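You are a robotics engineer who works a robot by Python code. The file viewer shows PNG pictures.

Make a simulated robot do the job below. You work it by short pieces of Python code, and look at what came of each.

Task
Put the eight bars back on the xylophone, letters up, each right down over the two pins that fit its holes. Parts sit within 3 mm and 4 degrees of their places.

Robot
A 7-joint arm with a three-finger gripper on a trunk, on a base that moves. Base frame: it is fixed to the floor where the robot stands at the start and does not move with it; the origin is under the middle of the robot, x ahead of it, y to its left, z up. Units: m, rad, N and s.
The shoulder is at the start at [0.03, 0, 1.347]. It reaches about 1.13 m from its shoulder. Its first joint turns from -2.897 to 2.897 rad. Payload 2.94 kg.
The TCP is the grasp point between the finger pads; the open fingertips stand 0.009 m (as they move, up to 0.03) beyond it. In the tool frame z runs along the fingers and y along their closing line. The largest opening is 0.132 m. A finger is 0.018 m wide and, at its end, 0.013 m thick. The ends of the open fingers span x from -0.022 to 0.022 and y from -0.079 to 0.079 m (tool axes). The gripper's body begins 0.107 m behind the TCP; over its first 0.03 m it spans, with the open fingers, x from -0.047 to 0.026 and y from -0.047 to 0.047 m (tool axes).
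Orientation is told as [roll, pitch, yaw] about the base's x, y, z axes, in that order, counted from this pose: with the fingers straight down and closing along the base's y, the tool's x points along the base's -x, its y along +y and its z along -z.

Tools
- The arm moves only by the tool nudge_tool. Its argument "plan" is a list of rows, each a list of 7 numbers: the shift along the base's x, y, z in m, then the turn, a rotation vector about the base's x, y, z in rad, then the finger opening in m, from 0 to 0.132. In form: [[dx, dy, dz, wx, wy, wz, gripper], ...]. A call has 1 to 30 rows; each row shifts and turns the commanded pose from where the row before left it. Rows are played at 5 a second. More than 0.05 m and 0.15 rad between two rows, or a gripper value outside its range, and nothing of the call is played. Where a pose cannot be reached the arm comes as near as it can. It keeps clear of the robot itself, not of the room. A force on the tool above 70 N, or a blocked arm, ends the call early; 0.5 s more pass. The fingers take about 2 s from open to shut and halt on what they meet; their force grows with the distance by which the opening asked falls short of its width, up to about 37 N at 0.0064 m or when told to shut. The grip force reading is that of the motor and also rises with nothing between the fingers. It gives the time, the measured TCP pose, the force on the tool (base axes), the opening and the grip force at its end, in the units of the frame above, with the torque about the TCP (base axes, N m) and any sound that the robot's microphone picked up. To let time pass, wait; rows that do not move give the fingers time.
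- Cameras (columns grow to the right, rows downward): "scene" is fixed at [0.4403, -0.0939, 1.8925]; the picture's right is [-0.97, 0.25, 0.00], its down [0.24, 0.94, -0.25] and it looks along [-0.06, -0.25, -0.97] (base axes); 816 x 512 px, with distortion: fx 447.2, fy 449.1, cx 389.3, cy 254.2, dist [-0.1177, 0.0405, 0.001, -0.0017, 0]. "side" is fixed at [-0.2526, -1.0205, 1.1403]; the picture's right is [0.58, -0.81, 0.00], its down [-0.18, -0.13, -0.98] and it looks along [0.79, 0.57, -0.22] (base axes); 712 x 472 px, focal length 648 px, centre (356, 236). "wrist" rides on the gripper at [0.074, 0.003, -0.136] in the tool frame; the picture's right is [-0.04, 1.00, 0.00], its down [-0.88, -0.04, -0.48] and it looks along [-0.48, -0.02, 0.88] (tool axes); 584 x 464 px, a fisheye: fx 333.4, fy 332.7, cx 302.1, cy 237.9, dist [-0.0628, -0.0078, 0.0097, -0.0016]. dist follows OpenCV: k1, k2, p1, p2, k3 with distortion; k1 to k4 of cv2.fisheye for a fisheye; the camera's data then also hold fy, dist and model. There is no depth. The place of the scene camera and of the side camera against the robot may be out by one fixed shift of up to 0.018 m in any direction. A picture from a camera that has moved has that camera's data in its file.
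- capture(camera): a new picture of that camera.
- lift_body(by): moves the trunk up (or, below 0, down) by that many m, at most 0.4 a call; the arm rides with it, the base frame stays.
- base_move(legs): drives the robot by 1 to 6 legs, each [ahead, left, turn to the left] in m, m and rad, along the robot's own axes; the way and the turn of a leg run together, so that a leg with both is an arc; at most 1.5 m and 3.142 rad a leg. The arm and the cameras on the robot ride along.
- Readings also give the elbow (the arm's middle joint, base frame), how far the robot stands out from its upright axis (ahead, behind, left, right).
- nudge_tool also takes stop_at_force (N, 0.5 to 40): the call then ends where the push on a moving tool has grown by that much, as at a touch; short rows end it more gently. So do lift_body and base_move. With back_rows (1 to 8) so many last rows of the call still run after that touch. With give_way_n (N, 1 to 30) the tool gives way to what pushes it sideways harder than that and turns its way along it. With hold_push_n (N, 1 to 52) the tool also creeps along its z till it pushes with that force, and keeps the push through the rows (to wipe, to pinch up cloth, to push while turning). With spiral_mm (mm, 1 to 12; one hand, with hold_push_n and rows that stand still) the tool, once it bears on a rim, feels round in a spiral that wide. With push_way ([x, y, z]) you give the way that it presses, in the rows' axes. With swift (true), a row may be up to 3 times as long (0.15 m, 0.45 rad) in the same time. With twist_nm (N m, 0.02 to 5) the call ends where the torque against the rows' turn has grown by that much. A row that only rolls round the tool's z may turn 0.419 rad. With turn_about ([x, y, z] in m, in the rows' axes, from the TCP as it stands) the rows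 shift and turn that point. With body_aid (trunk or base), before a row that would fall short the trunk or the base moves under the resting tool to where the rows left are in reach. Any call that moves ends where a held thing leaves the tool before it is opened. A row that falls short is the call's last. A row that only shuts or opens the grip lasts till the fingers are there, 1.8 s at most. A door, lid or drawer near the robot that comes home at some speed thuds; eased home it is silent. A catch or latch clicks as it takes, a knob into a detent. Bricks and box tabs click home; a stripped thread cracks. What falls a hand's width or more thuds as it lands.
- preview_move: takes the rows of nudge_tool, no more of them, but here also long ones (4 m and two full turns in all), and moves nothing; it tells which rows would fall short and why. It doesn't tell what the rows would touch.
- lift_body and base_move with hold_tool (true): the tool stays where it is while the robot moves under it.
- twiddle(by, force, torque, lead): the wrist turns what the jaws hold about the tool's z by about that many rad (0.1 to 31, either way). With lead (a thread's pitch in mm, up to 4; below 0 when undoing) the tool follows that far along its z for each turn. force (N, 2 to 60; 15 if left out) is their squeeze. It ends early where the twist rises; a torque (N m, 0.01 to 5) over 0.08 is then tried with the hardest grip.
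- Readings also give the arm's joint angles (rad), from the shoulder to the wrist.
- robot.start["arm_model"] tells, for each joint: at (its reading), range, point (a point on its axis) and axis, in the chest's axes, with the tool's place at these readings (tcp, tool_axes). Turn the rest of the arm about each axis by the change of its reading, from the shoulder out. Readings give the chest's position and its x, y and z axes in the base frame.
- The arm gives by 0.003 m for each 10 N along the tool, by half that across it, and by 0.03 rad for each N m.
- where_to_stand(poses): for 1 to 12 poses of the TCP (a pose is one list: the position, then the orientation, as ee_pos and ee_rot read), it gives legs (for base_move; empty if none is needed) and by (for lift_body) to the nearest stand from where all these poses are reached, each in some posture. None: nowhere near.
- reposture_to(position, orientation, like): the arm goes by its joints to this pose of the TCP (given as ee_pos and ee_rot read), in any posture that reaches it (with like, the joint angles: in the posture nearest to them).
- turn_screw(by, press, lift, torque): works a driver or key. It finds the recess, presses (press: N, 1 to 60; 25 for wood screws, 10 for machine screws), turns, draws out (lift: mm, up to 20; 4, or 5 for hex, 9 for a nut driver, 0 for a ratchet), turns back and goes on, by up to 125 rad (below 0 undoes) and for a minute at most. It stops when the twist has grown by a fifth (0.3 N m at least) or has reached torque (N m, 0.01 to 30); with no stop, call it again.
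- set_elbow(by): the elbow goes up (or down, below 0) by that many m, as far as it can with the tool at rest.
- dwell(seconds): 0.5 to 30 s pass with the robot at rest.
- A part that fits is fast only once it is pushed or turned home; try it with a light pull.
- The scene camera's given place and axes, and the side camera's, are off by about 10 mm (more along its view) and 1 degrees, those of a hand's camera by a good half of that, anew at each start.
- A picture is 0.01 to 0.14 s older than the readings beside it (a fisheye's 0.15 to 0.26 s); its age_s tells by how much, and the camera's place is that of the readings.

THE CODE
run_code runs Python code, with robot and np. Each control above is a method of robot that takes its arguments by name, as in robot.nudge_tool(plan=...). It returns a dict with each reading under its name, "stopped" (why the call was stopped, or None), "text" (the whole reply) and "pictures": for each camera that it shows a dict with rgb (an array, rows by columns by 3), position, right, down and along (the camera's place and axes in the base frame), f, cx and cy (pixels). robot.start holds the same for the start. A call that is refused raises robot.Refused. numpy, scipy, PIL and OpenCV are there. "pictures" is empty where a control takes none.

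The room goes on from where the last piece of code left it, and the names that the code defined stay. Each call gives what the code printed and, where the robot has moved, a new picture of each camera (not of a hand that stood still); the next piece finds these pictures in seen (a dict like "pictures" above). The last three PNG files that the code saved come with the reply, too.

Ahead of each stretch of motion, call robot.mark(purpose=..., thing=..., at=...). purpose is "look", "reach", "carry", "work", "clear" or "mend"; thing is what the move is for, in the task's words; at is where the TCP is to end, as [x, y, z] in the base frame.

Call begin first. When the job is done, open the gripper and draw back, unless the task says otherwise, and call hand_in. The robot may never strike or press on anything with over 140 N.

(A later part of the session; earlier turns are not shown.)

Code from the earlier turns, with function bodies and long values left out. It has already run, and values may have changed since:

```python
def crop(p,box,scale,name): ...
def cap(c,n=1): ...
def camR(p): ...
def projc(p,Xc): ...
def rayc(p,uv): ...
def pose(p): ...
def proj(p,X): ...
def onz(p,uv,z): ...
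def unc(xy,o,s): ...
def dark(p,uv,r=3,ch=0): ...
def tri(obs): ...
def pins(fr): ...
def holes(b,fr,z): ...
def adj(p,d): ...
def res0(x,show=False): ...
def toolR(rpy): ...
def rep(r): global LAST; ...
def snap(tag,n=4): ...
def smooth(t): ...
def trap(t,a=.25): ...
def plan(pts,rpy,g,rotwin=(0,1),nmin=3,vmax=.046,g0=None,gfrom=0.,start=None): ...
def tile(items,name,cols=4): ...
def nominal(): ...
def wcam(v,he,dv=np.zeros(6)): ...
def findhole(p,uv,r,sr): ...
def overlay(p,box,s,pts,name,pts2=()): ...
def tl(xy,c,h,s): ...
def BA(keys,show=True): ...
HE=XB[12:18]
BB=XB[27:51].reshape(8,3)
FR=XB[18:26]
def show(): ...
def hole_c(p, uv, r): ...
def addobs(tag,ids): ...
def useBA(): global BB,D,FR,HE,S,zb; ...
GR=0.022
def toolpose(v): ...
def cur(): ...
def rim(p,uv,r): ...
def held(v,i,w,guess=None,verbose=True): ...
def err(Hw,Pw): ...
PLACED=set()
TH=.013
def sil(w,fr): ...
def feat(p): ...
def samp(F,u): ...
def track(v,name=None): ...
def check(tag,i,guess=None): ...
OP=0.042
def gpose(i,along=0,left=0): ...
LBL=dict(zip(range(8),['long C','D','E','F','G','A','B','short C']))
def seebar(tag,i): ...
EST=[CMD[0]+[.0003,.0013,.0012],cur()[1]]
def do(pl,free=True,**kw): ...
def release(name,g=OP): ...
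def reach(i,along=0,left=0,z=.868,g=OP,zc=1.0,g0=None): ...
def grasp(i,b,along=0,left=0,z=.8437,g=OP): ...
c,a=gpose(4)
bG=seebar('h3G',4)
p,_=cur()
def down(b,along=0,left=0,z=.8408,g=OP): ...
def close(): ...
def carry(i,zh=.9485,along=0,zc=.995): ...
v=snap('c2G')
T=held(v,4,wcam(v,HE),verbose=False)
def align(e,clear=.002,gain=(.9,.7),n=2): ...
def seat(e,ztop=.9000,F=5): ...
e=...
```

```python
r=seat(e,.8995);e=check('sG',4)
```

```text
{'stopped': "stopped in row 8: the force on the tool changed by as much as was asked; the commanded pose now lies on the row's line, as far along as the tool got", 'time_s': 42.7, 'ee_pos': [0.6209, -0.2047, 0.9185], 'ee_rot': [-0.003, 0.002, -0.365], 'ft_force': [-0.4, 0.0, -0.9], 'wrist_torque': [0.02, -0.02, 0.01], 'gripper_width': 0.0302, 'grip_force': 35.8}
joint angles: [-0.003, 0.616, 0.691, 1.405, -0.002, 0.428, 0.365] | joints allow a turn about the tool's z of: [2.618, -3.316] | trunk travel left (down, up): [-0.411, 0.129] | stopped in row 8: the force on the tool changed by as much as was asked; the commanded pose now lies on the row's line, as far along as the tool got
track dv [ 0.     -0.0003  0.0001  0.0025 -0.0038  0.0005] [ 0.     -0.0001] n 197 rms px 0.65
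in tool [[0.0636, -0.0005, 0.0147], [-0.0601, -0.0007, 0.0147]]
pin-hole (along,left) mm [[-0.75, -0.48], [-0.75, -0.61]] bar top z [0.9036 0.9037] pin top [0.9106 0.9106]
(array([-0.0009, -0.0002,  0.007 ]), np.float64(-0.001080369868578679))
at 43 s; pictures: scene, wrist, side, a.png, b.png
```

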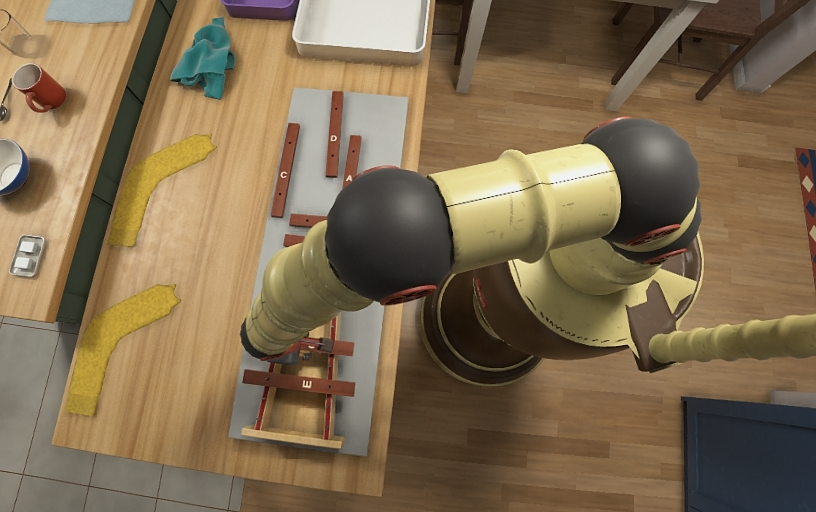

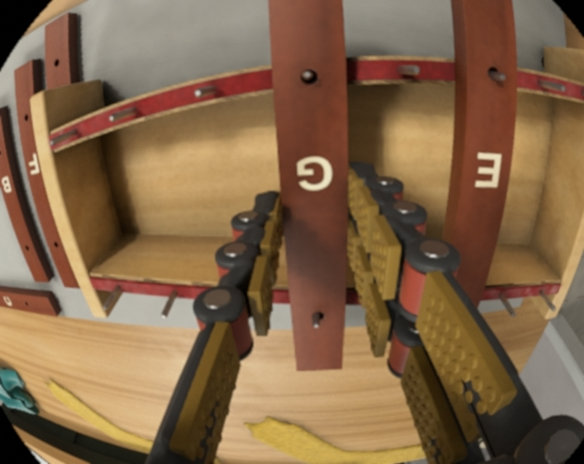

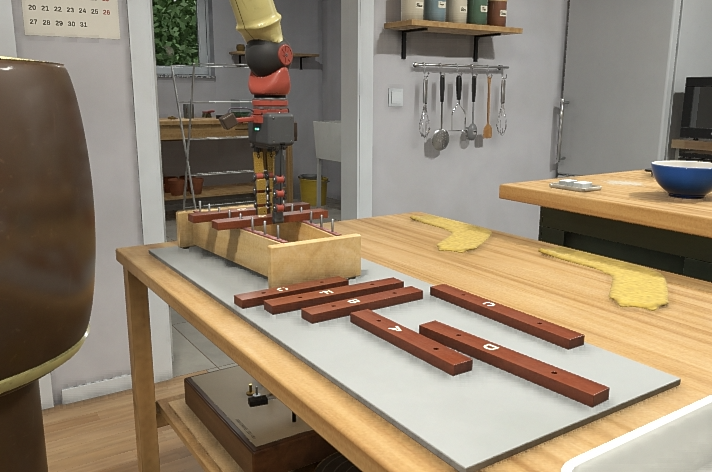

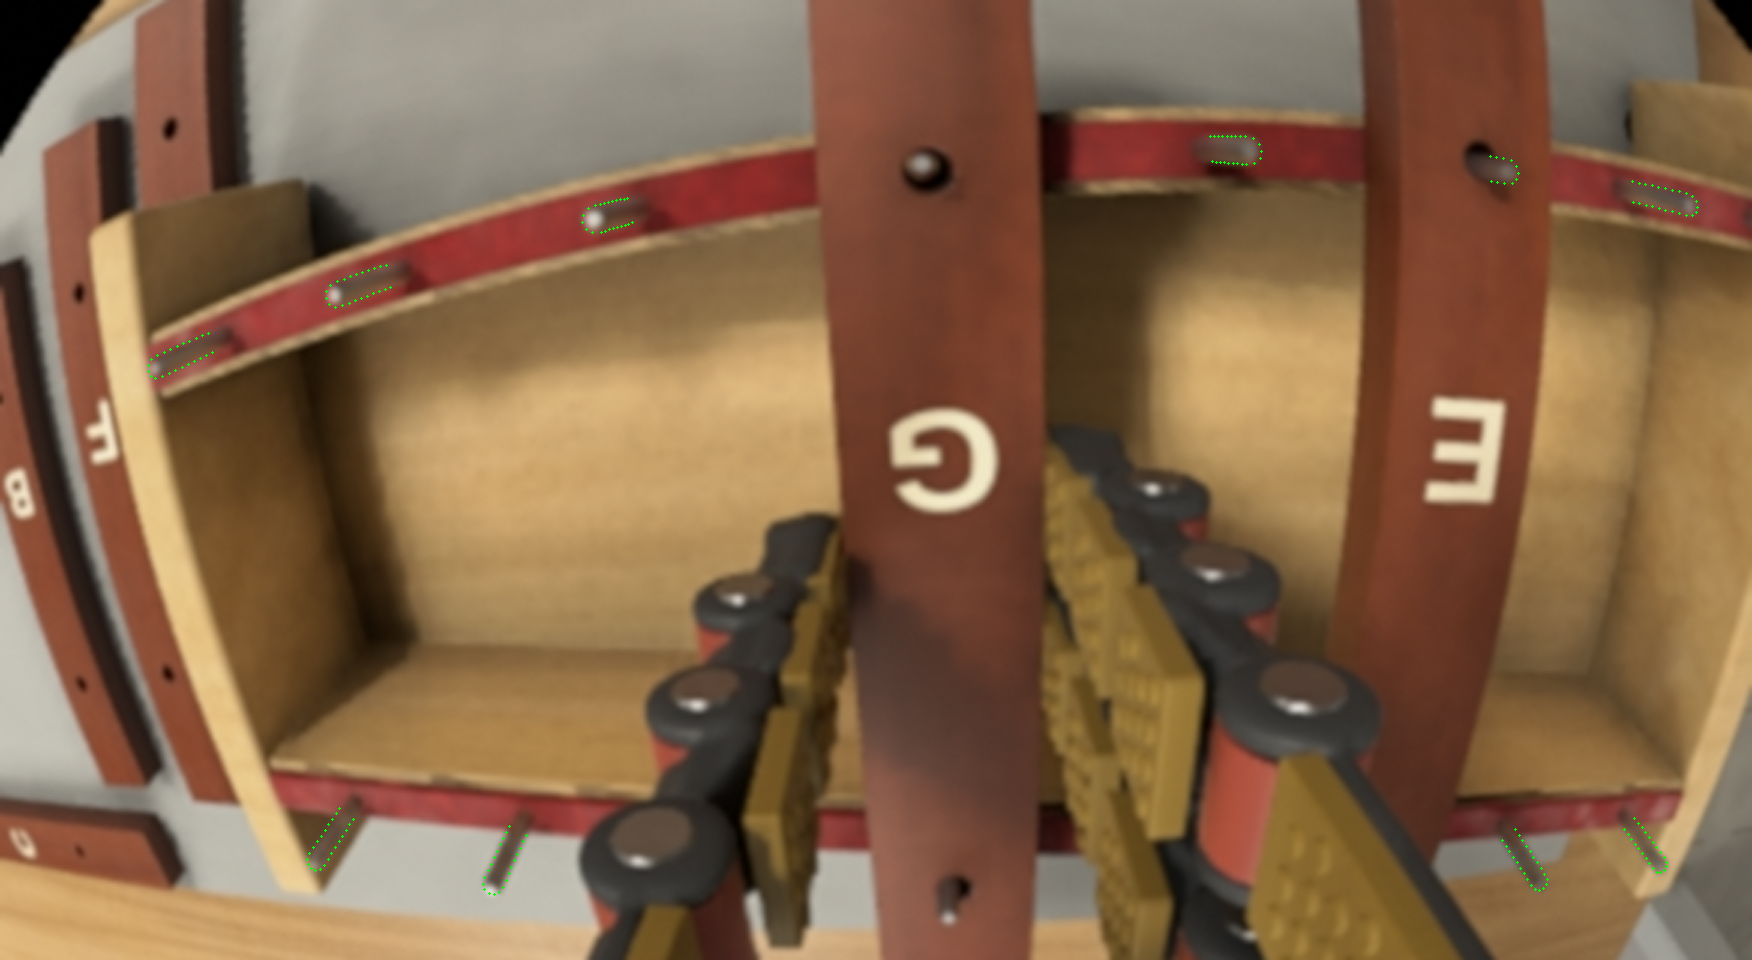

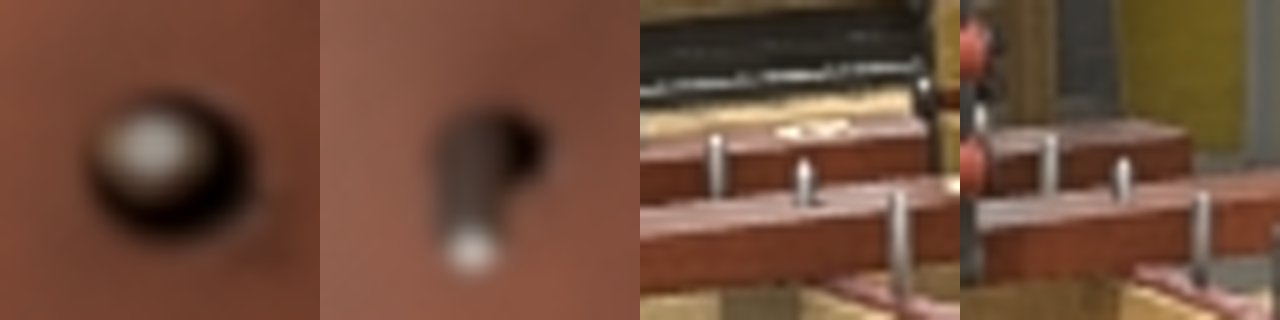

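```python
release('G');PLACED.add(4);snap('oG')
reach(0,z=.866,zc=.98);b=seebar('hC1',0)
p,_=cur();assert np.linalg.norm(p[:2]-b[:2])<.006
r=down(b);v=snap('gC1');print(held(v,0,wcam(v,HE),verbose=False))
crop(v['side'],(160,170,380,290),6,'a.png')
```

```text
{'stopped': None, 'time_s': 43.4, 'ee_pos': [0.6209, -0.2045, 0.9189], 'ee_rot': [-0.003, 0.001, -0.374], 'ft_force': [-0.2, 0.3, 0.1], 'wrist_torque': [-0.01, 0.01, 0.0], 'gripper_width': 0.042, 'grip_force': 0.1}
mean force: [0.04, 0.31, -0.37] | joint angles: [-0.005, 0.616, 0.689, 1.405, -0.003, 0.429, 0.377] | joints allow a turn about the tool's z of: [2.618, -3.316] | trunk travel left (down, up): [-0.411, 0.129]
meas-cmd mm [0.3 0.3 0.4] [-0.0007 -0.0006 -0.0093]
17 every row is in reach
{'stopped': None, 'time_s': 48.0, 'ee_pos': [0.589, -0.6698, 0.8646], 'ee_rot': [-0.001, 0.001, -1.938], 'ft_force': [-0.7, -0.1, -0.1], 'wrist_torque': [-0.03, 0.0, 0.01], 'gripper_width': 0.042, 'grip_force': 0.0}
joint angles: [0.709, 1.025, 0.485, 0.963, 0.002, 0.665, 1.222] | joints allow a turn about the tool's z of: [1.745, -4.189] | trunk travel left (down, up): [-0.411, 0.129]
meas-cmd mm [ 0.3  0.6 -1.2] [0.0015 0.0002 0.    ]
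bar seen [ 0.589  -0.6685  0.8232] -1.935019664995637 model [ 0.5883 -0.6705 -1.9379] spacing 0.14959389606527657 0.14907801774768195
in tool [[0.0761, -0.0003, 0.0417], [-0.0735, 0.0001, 0.0415]]
{'stopped': None, 'time_s': 49.0, 'ee_pos': [0.5889, -0.6681, 0.8408], 'ee_rot': [-0.003, 0.002, -1.938], 'ft_force': [0.4, -1.4, -0.6], 'wrist_torque': [0.0, -0.01, 0.01], 'gripper_width': 0.042, 'grip_force': 0.0}
joint angles: [0.707, 1.07, 0.483, 0.935, 0.002, 0.649, 1.223] | joints allow a turn about the tool's z of: [1.745, -4.189] | trunk travel left (down, up): [-0.411, 0.129]
meas-cmd mm [-0.3  0.6 -0.4] [ 0.0021  0.002  -0.0027]
[[ 0.0733  0.0009  0.0179]
 [-0.0758  0.0014  0.0179]]
at 49 s; pictures: scene, wrist, side, a.png
```

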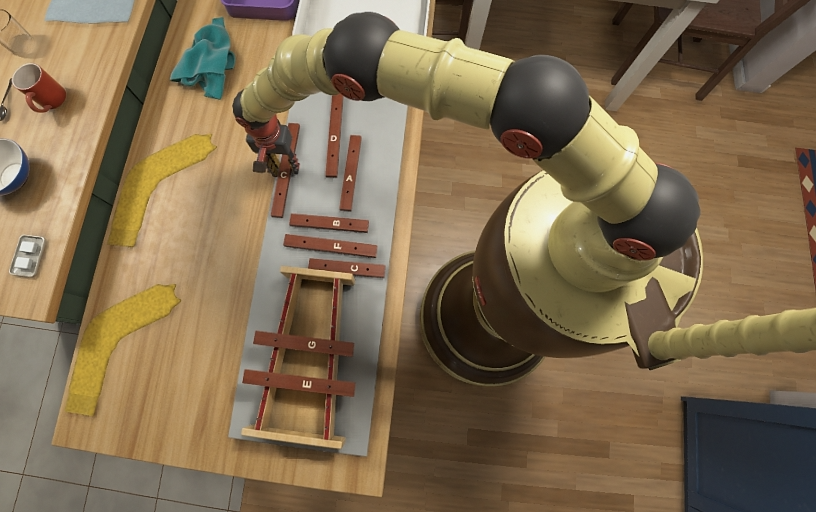

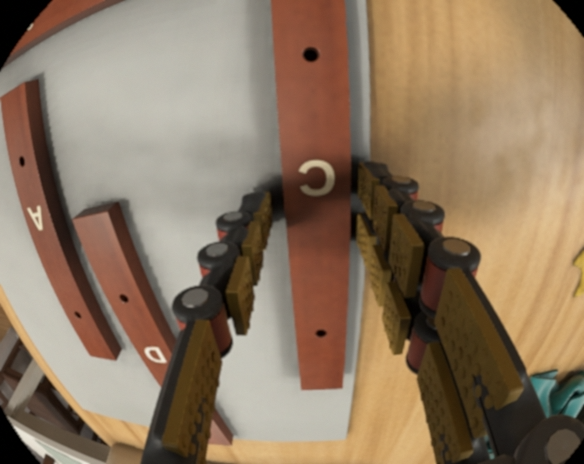

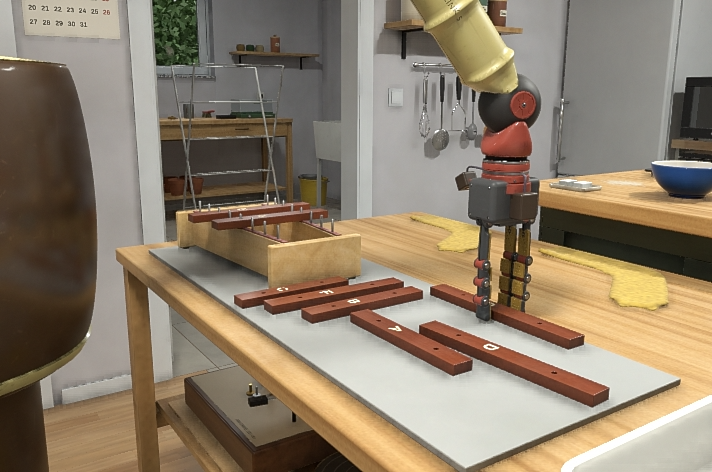

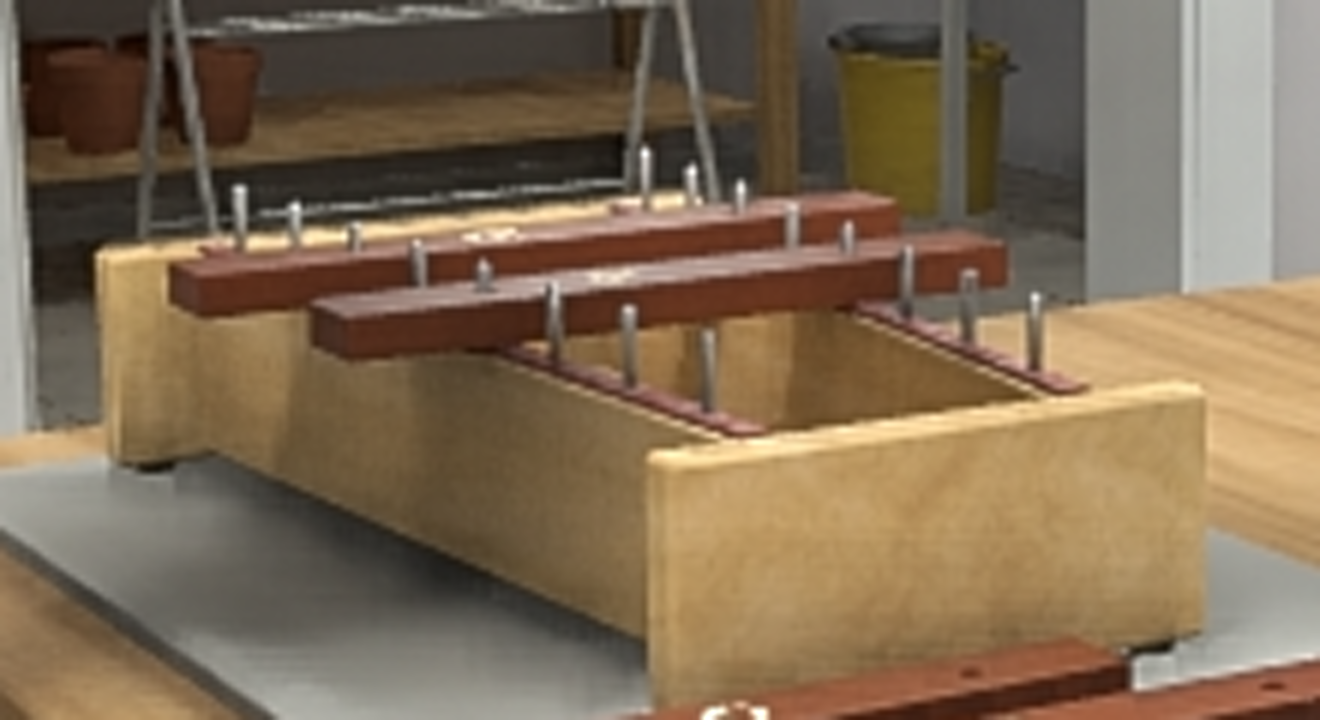

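```python
close();v=snap('cC1');T=held(v,0,wcam(v,HE),verbose=False);print(T)
carry(0,along=T[:,0].mean(),zh=.946);e=check('pC1',0)
```

```text
{'stopped': None, 'time_s': 50.6, 'ee_pos': [0.5893, -0.6686, 0.8409], 'ee_rot': [-0.005, 0.003, -1.936], 'ft_force': [-1.0, -0.2, 1.5], 'wrist_torque': [-0.25, 0.1, -0.09], 'gripper_width': 0.0298, 'grip_force': 35.8}
mean force: [0.07, 0.03, 0.38] | joint angles: [0.707, 1.075, 0.48, 0.932, 0.002, 0.656, 1.223] | joints allow a turn about the tool's z of: [1.745, -4.189] | trunk travel left (down, up): [-0.411, 0.129]
meas-cmd mm [ 0.2 -0.1 -0.3] [ 0.0035  0.0031 -0.0014]
[[ 0.0728 -0.0001  0.0175]
 [-0.0763 -0.0002  0.0175]]
26 every row is in reach
{'stopped': None, 'time_s': 56.9, 'ee_pos': [0.6769, -0.0435, 0.9462], 'ee_rot': [0.003, 0.001, -0.368], 'ft_force': [-0.1, -0.3, -0.9], 'wrist_torque': [-0.01, 0.02, -0.01], 'gripper_width': 0.0298, 'grip_force': 36.1}
joint angles: [-0.255, 0.709, 0.59, 1.244, 0.003, 0.592, 0.616] | joints allow a turn about the tool's z of: [2.269, -3.491] | trunk travel left (down, up): [-0.411, 0.129]
meas-cmd mm [-1.6  0.2  0.3] [ 0.003  -0.0002 -0.0015]
track dv [-0.0003  0.0014 -0.0005 -0.0078 -0.0053 -0.0003] [-0.0003 -0.0003] n 155 rms px 0.62
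in tool [[0.0729, -0.0003, 0.0173], [-0.0761, -0.0003, 0.0173]]
pin-hole (along,left) mm [[2.36, -0.6], [2.36, -0.35]] bar top z [0.928  0.9291] pin top [0.9106 0.9106]
(array([ 0.002 , -0.0013, -0.0179]), np.float64(0.0016635994194390546))
at 57 s; pictures: scene, wrist, side, a.png, b.png
```

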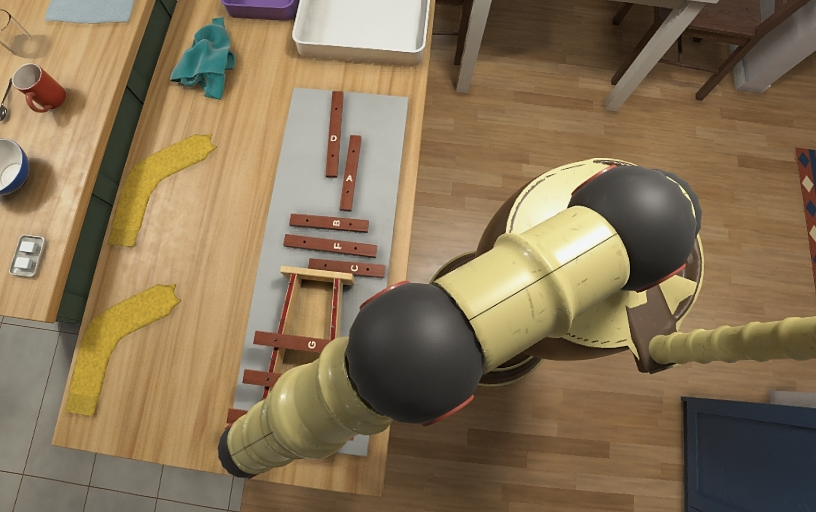

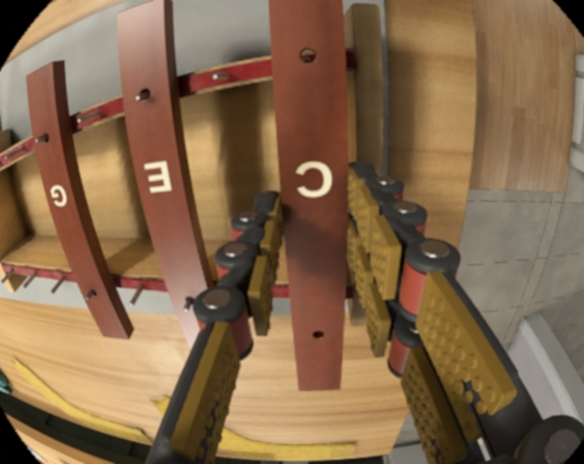

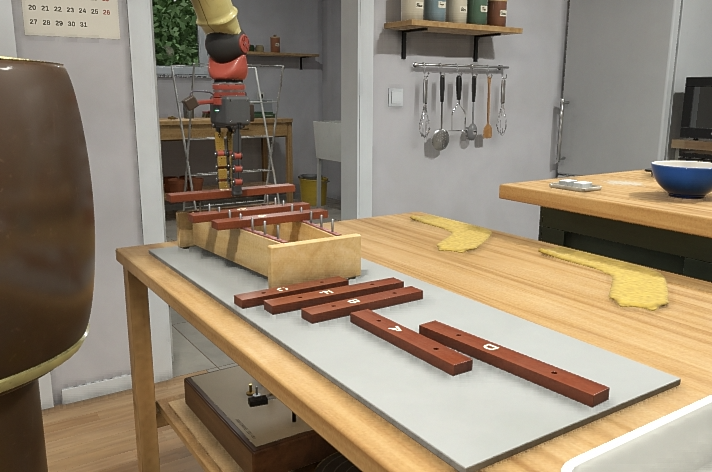

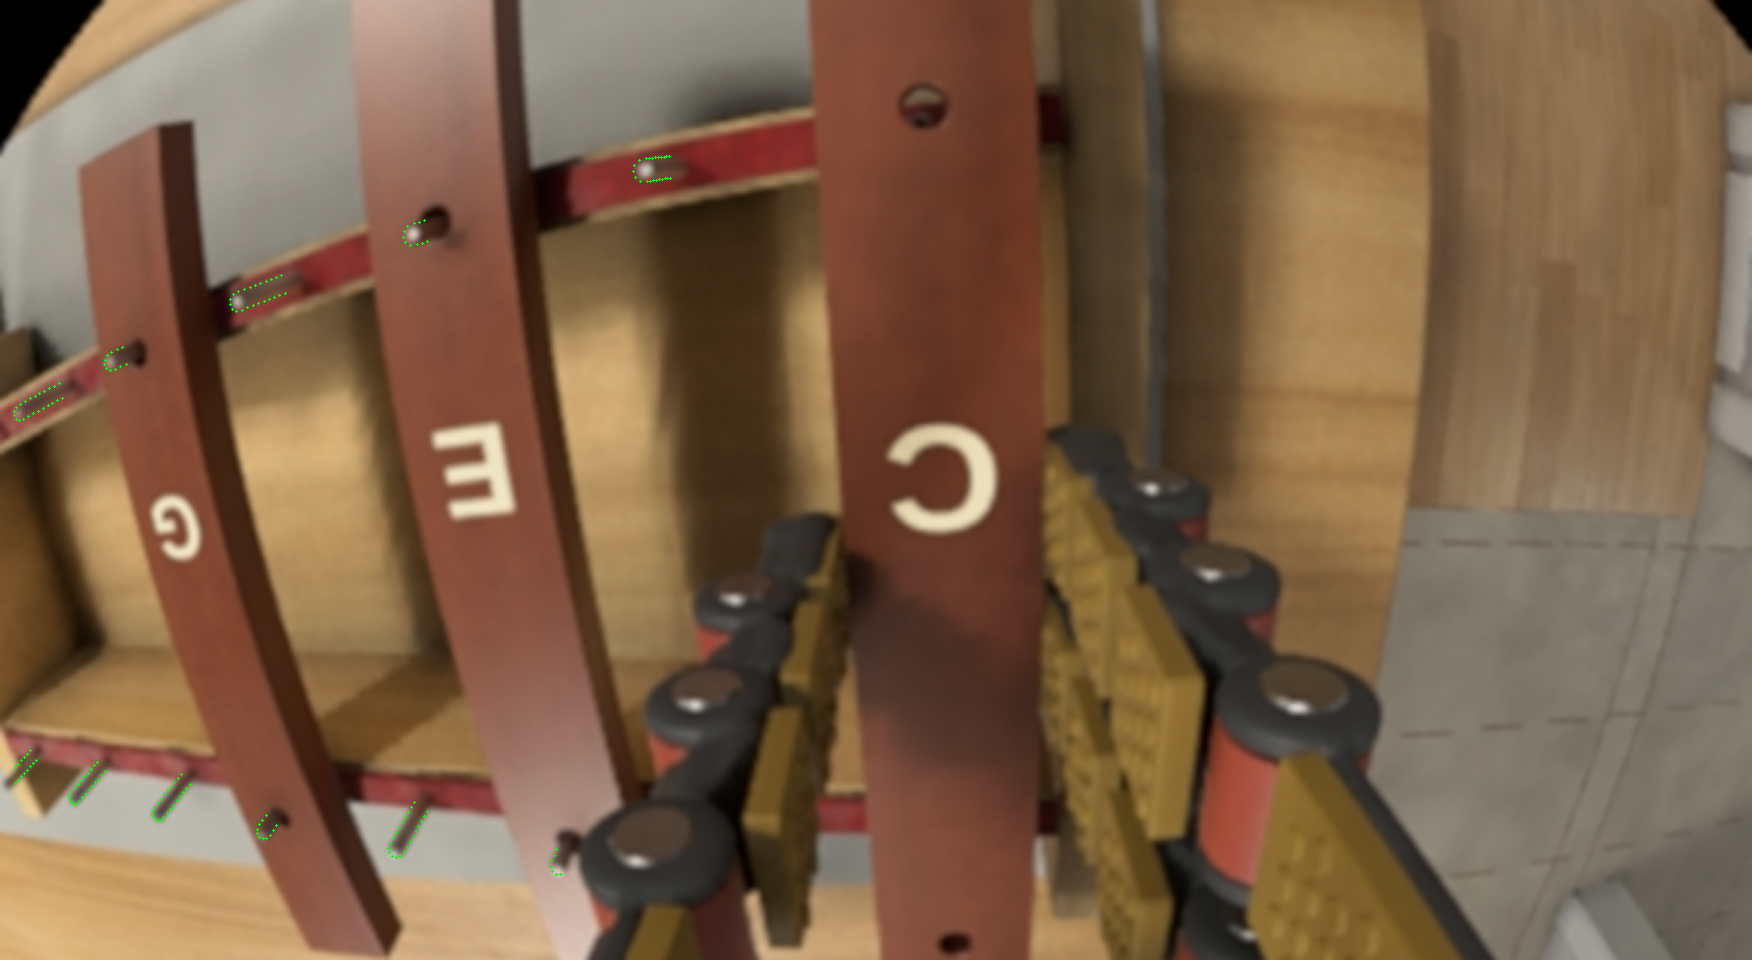

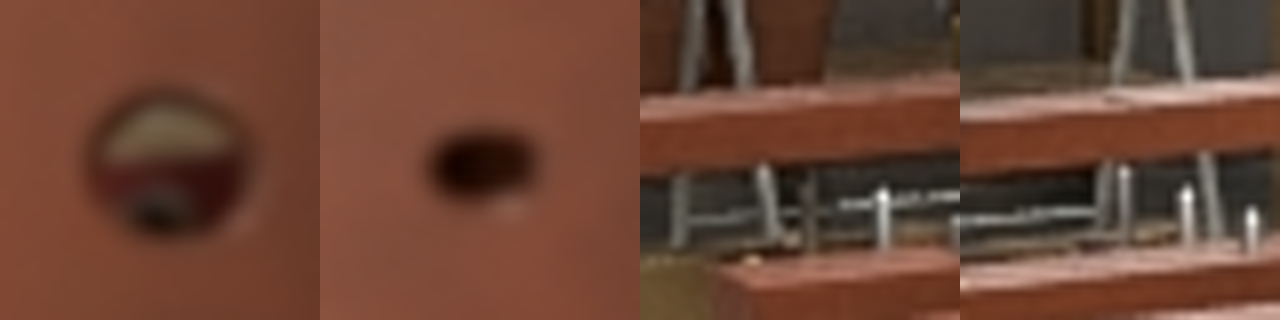

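```python
align(e,clear=.0015,gain=(.8,.3),n=1);e=check('qC1',0)
if np.linalg.norm(e[0][:2])<.0017 and abs(e[1])<.007:
    r=seat(e,.9003);e=check('sC1',0)
```

```text
{'stopped': None, 'time_s': 57.6, 'ee_pos': [0.6781, -0.046, 0.9424], 'ee_rot': [0.001, 0.001, -0.368], 'ft_force': [-0.4, -0.1, -0.3], 'wrist_torque': [0.0, -0.02, -0.01], 'gripper_width': 0.0298, 'grip_force': 36.4}
joint angles: [-0.253, 0.719, 0.586, 1.236, 0.002, 0.592, 0.616] | joints allow a turn about the tool's z of: [2.269, -3.491] | trunk travel left (down, up): [-0.411, 0.129]
meas-cmd mm [-1.8 -1.5 -0.1] [ 0.0002  0.0007 -0.003 ]
track dv [-0.0002  0.0019 -0.0003 -0.0085 -0.0055  0.0014] [-0.0001 -0.0001] n 153 rms px 0.78
in tool [[0.0728, -0.0006, 0.0175], [-0.0763, -0.0003, 0.0175]]
pin-hole (along,left) mm [[0.45, 0.85], [0.46, 0.63]] bar top z [0.9242 0.9253] pin top [0.9106 0.9106]
(array([ 0.0007,  0.0005, -0.0141]), np.float64(-0.0014724066882725317))
{'stopped': "stopped in row 7: the force on the tool changed by as much as was asked; the commanded pose now lies on the row's line, as far along as the tool got", 'time_s': 59.9, 'ee_pos': [0.6789, -0.0453, 0.9192], 'ee_rot': [0.001, 0.002, -0.368], 'ft_force': [-0.8, 0.2, -0.1], 'wrist_torque': [0.01, 0.05, 0.01], 'gripper_width': 0.0298, 'grip_force': 36.2}
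joint angles: [-0.253, 0.766, 0.59, 1.206, 0.003, 0.572, 0.613] | joints allow a turn about the tool's z of: [2.269, -3.491] | trunk travel left (down, up): [-0.411, 0.129] | stopped in row 7: the force on the tool changed by as much as was asked; the commanded pose now lies on the row's line, as far along as the tool got
track dv [ 0.0002  0.001  -0.0011 -0.008  -0.0062  0.002 ] [-0.0002 -0.0003] n 144 rms px 0.73
in tool [[0.0727, -0.0003, 0.0161], [-0.0764, 0.0001, 0.0161]]
pin-hole (along,left) mm [[-1.09, 0.6], [-1.09, 0.21]] bar top z [0.9014 0.9024] pin top [0.9106 0.9106]
(array([-0.0009,  0.0008,  0.0087]), np.float64(-0.0026577099610533006))
at 60 s; pictures: scene, wrist, side, a.png, b.png
```

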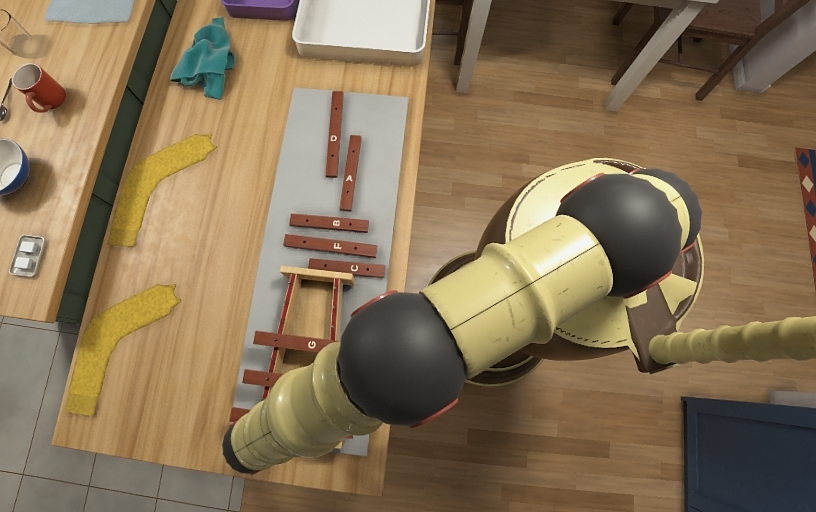

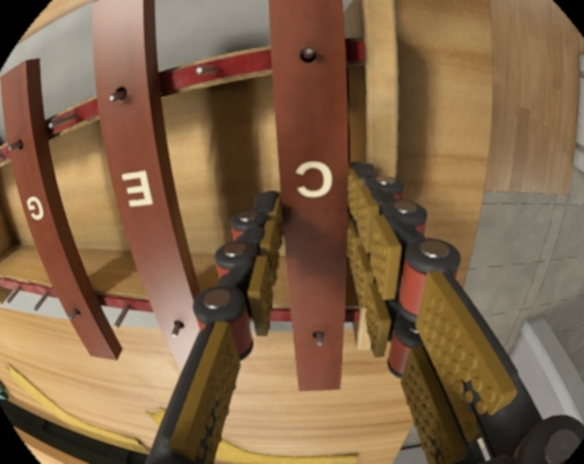

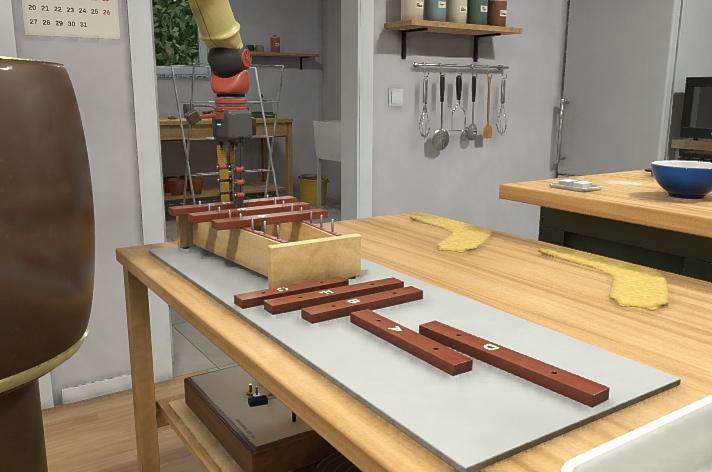

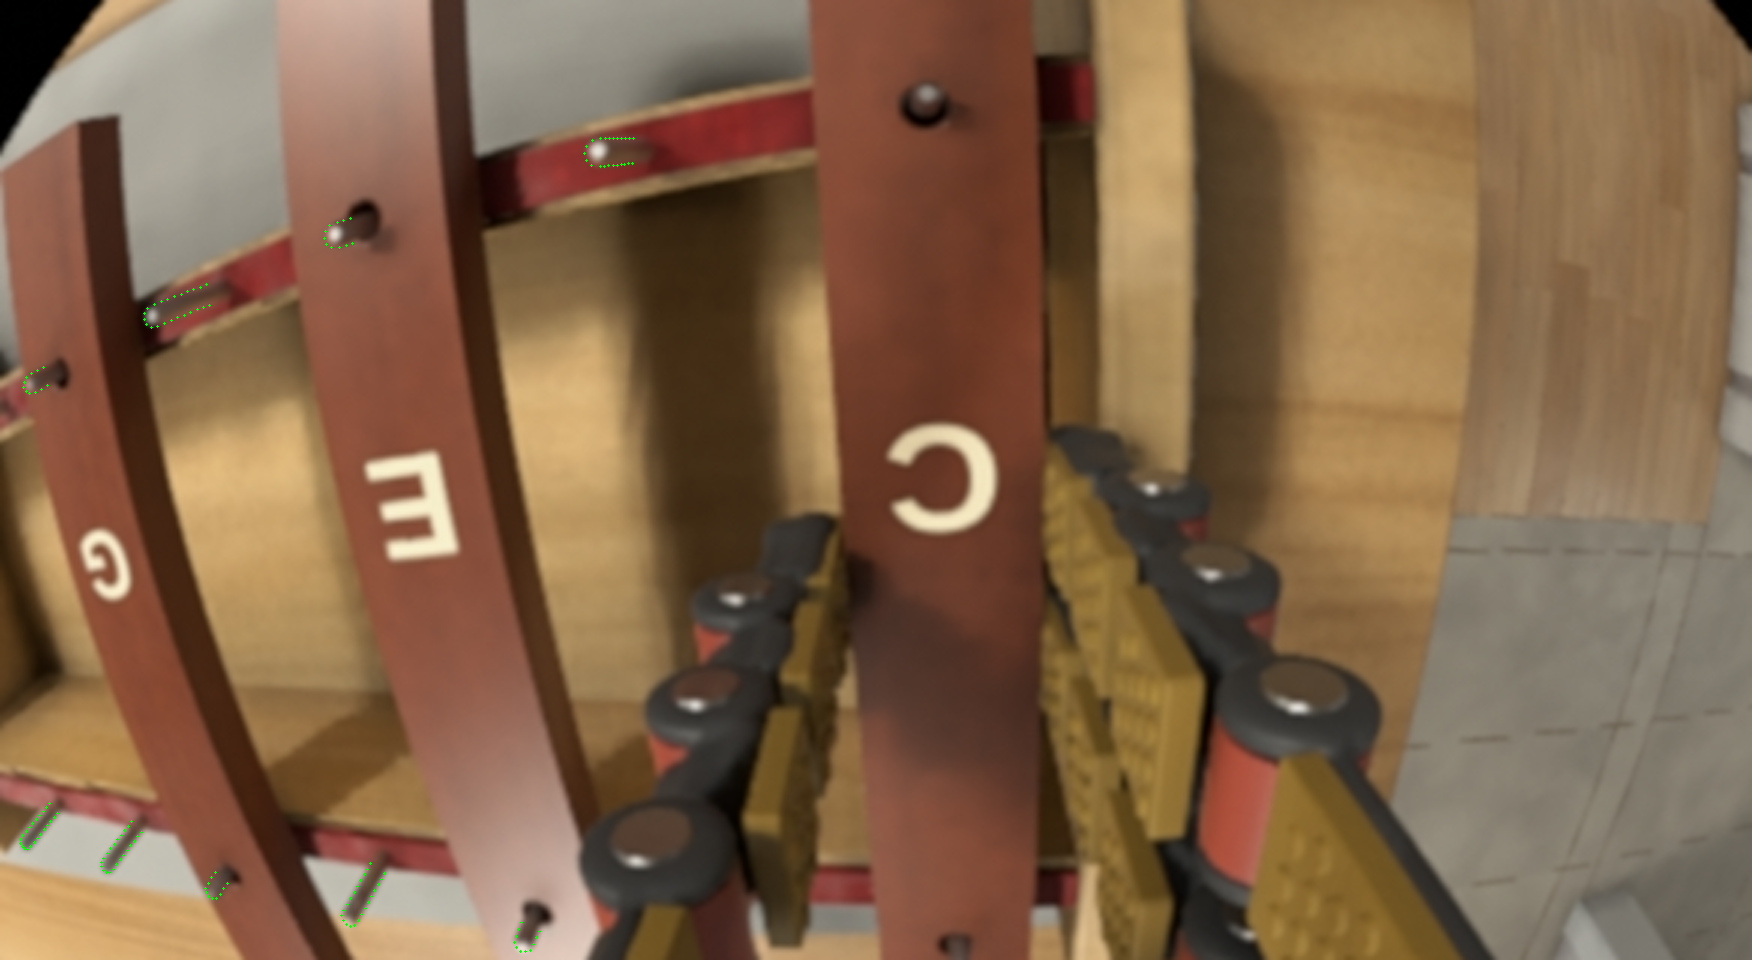

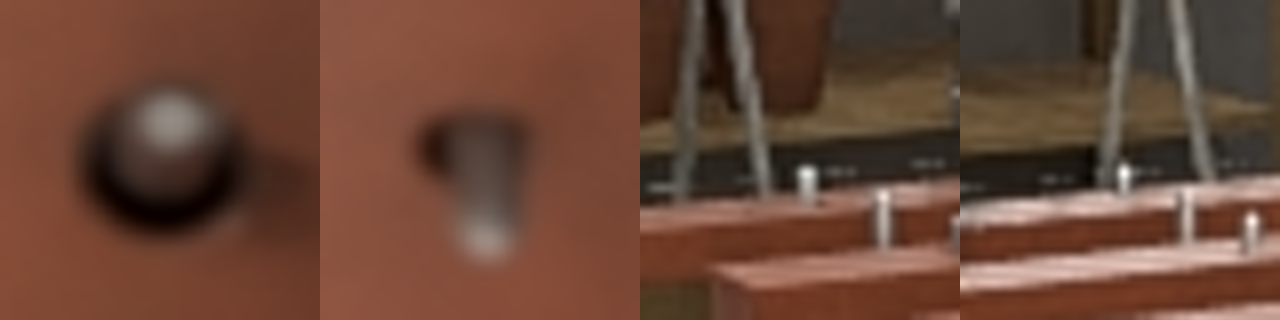

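```python
release('long C');PLACED.add(0);snap('oC1')
reach(6,z=.866,zc=1.0);b=seebar('hB',6)
p,_=cur();assert np.linalg.norm(p[:2]-b[:2])<.006
r=down(b);v=snap('gB');print(held(v,6,wcam(v,HE),verbose=False))
```

```text
{'stopped': None, 'time_s': 61.2, 'ee_pos': [0.6793, -0.0466, 0.9175], 'ee_rot': [-0.002, 0.001, -0.369], 'ft_force': [0.3, -0.5, -0.6], 'wrist_torque': [-0.01, -0.02, -0.02], 'gripper_width': 0.042, 'grip_force': 0.0}
mean force: [-0.26, 0.49, 0.31] | joint angles: [-0.251, 0.77, 0.59, 1.204, 0.002, 0.574, 0.613] | joints allow a turn about the tool's z of: [2.269, -3.491] | trunk travel left (down, up): [-0.411, 0.129]
meas-cmd mm [ 0.4 -1.2 -1.7] [-0.0021  0.0008 -0.001 ]
18 every row is in reach
{'stopped': None, 'time_s': 65.9, 'ee_pos': [0.5101, -0.49, 0.8662], 'ee_rot': [0.001, -0.006, -0.351], 'ft_force': [0.4, 0.4, -0.1], 'wrist_torque': [-0.02, 0.02, -0.01], 'gripper_width': 0.042, 'grip_force': 0.1}
joint angles: [0.553, 0.661, 0.757, 1.4, 0.012, 0.311, -0.218] | joints allow a turn about the tool's z of: [3.142, -2.793] | trunk travel left (down, up): [-0.411, 0.129]
meas-cmd mm [1.8 2.2 0.3] [-0.0011 -0.0057 -0.0015]
bar seen [ 0.5084 -0.492   0.8232] -0.3501773086047858 model [ 0.508  -0.4924 -0.3491] spacing 0.11162427391136458 0.11107532158478028
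in tool [[0.0568, -0.0022, 0.0427], [-0.0548, -0.0021, 0.0434]]
{'stopped': None, 'time_s': 67.0, 'ee_pos': [0.5097, -0.492, 0.8406], 'ee_rot': [0.004, -0.001, -0.351], 'ft_force': [0.7, 0.9, 0.0], 'wrist_torque': [-0.02, 0.02, 0.0], 'gripper_width': 0.042, 'grip_force': 0.0}
joint angles: [0.557, 0.719, 0.761, 1.36, 0.016, 0.295, -0.225] | joints allow a turn about the tool's z of: [3.142, -2.793] | trunk travel left (down, up): [-0.411, 0.129]
meas-cmd mm [ 1.6  0.9 -0.1] [ 0.0033 -0.0022 -0.0003]
[[ 0.056  -0.001   0.0167]
 [-0.0551 -0.0011  0.0167]]
at 67 s; pictures: scene, wrist, side
```

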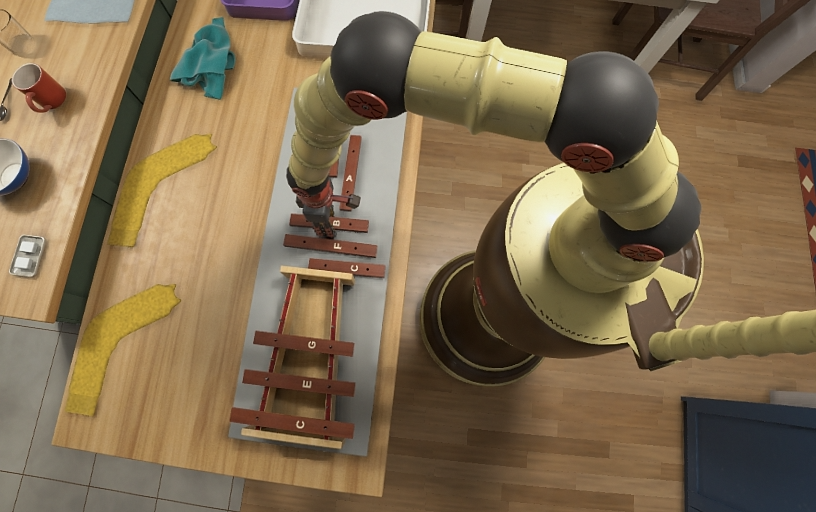

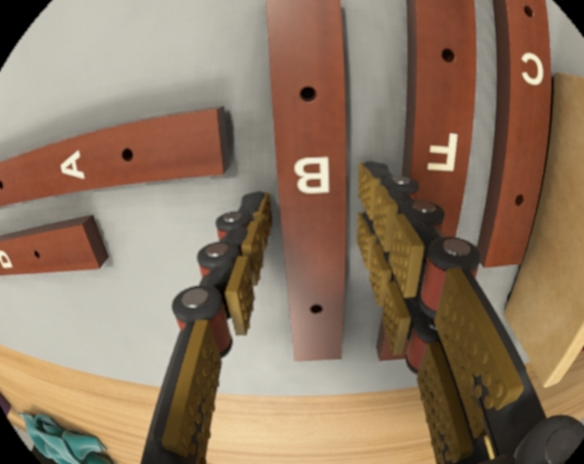

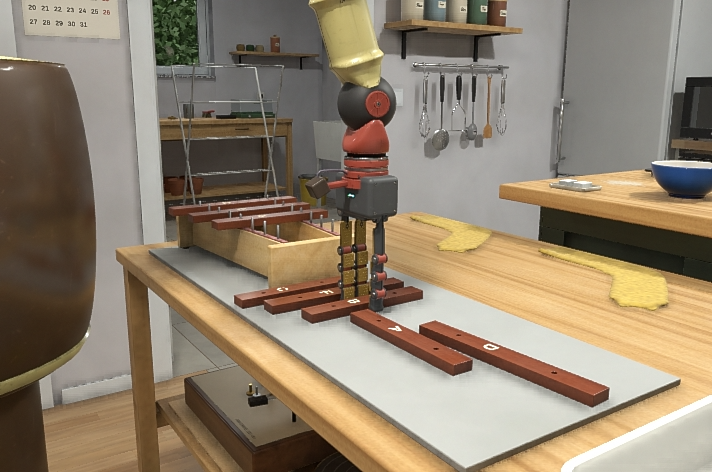

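```python
close();v=snap('cB');T=held(v,6,wcam(v,HE),verbose=False);print(T)
carry(6,along=T[:,0].mean(),zh=.9455);e=check('pB',6)
assert np.linalg.norm(e[0][:2])<.005
align(e,clear=.0015,gain=(.8,.3 if e[0][1]<0 else 1.),n=1);e=check('qB',6)
if np.linalg.norm(e[0][:2])<.0017 and abs(e[1])<.008:
    r=seat(e,.9005);e=check('sB',6)
```

```text
{'stopped': None, 'time_s': 68.6, 'ee_pos': [0.5099, -0.4918, 0.8409], 'ee_rot': [0.004, 0.0, -0.351], 'ft_force': [0.2, -0.5, 0.0], 'wrist_torque': [-0.03, -0.04, 0.01], 'gripper_width': 0.0302, 'grip_force': 36.2}
mean force: [0.24, -0.15, -0.07] | joint angles: [0.557, 0.719, 0.761, 1.36, 0.016, 0.298, -0.225] | joints allow a turn about the tool's z of: [3.142, -2.793] | trunk travel left (down, up): [-0.411, 0.129]
meas-cmd mm [1.5 0.9 0.2] [ 0.0031 -0.0006 -0.0001]
[[ 0.056  -0.0001  0.0173]
 [-0.055  -0.0002  0.0173]]
14 every row is in reach
{'stopped': None, 'time_s': 72.6, 'ee_pos': [0.5895, -0.2853, 0.9454], 'ee_rot': [0.0, -0.002, -0.369], 'ft_force': [-1.2, 0.3, -0.7], 'wrist_torque': [-0.01, -0.03, -0.02], 'gripper_width': 0.0302, 'grip_force': 36.1}
joint angles: [0.143, 0.51, 0.723, 1.491, 0.003, 0.412, 0.218] | joints allow a turn about the tool's z of: [2.793, -3.142] | trunk travel left (down, up): [-0.411, 0.129]
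meas-cmd mm [ 2.   0.5 -0.1] [-0.0004 -0.0016 -0.0018]
track dv [ 0.0005  0.0015  0.0009  0.0021 -0.0004 -0.0005] [ 0.0001 -0.0001] n 134 rms px 0.5
in tool [[0.0561, -0.0003, 0.0174], [-0.055, -0.0002, 0.0174]]
pin-hole (along,left) mm [[-1.58, -2.66], [-1.58, -2.51]] bar top z [0.9289 0.929 ] pin top [0.9106 0.9106]
(array([-0.0024, -0.0018, -0.0183]), np.float64(0.0013826662030554937))
{'stopped': None, 'time_s': 73.1, 'ee_pos': [0.5866, -0.2848, 0.9413], 'ee_rot': [0.0, -0.002, -0.369], 'ft_force': [-0.4, -0.7, -0.1], 'wrist_torque': [0.01, 0.0, -0.04], 'gripper_width': 0.0302, 'grip_force': 35.5}
joint angles: [0.147, 0.511, 0.728, 1.494, 0.003, 0.401, 0.215] | joints allow a turn about the tool's z of: [2.793, -3.142] | trunk travel left (down, up): [-0.411, 0.129]
meas-cmd mm [ 0.5  1.5 -0.4] [ 0.0001 -0.0014 -0.0033]
track dv [ 0.0006 -0.001   0.0005 -0.0002  0.0008  0.0002] [ 0.0001 -0.0002] n 131 rms px 0.59
in tool [[0.0562, -0.0002, 0.0172], [-0.0549, -0.0002, 0.0172]]
pin-hole (along,left) mm [[0.65, 0.19], [0.65, 0.45]] bar top z [0.9245 0.9246] pin top [0.9106 0.9106]
(array([ 0.0007,  0.0001, -0.0139]), np.float64(0.0023233198974190183))
{'stopped': "stopped in row 7: the force on the tool changed by as much as was asked; the commanded pose now lies on the row's line, as far along as the tool got", 'time_s': 75.2, 'ee_pos': [0.587, -0.2852, 0.9184], 'ee_rot': [0.0, 0.0, -0.362], 'ft_force': [-0.7, -0.6, -0.2], 'wrist_torque': [-0.02, 0.01, -0.02], 'gripper_width': 0.0302, 'grip_force': 35.9}
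joint angles: [0.143, 0.557, 0.737, 1.464, 0.002, 0.377, 0.209] | joints allow a turn about the tool's z of: [2.793, -3.142] | trunk travel left (down, up): [-0.411, 0.129] | stopped in row 7: the force on the tool changed by as much as was asked; the commanded pose now lies on the row's line, as far along as the tool got
track dv [-0.0003  0.0002  0.0005  0.0008 -0.0024  0.0011] [ 0.0001 -0.0002] n 116 rms px 0.61
in tool [[0.0565, -0.0003, 0.0151], [-0.0546, -0.0005, 0.0151]]
pin-hole (along,left) mm [[1.55, 0.1], [1.55, -0.41]] bar top z [0.9038 0.904 ] pin top [0.9106 0.9106]
(array([ 0.0014, -0.0007,  0.0068]), np.float64(-0.004569812280585006))
at 75 s; pictures: scene, wrist, side, a.png, b.png
```

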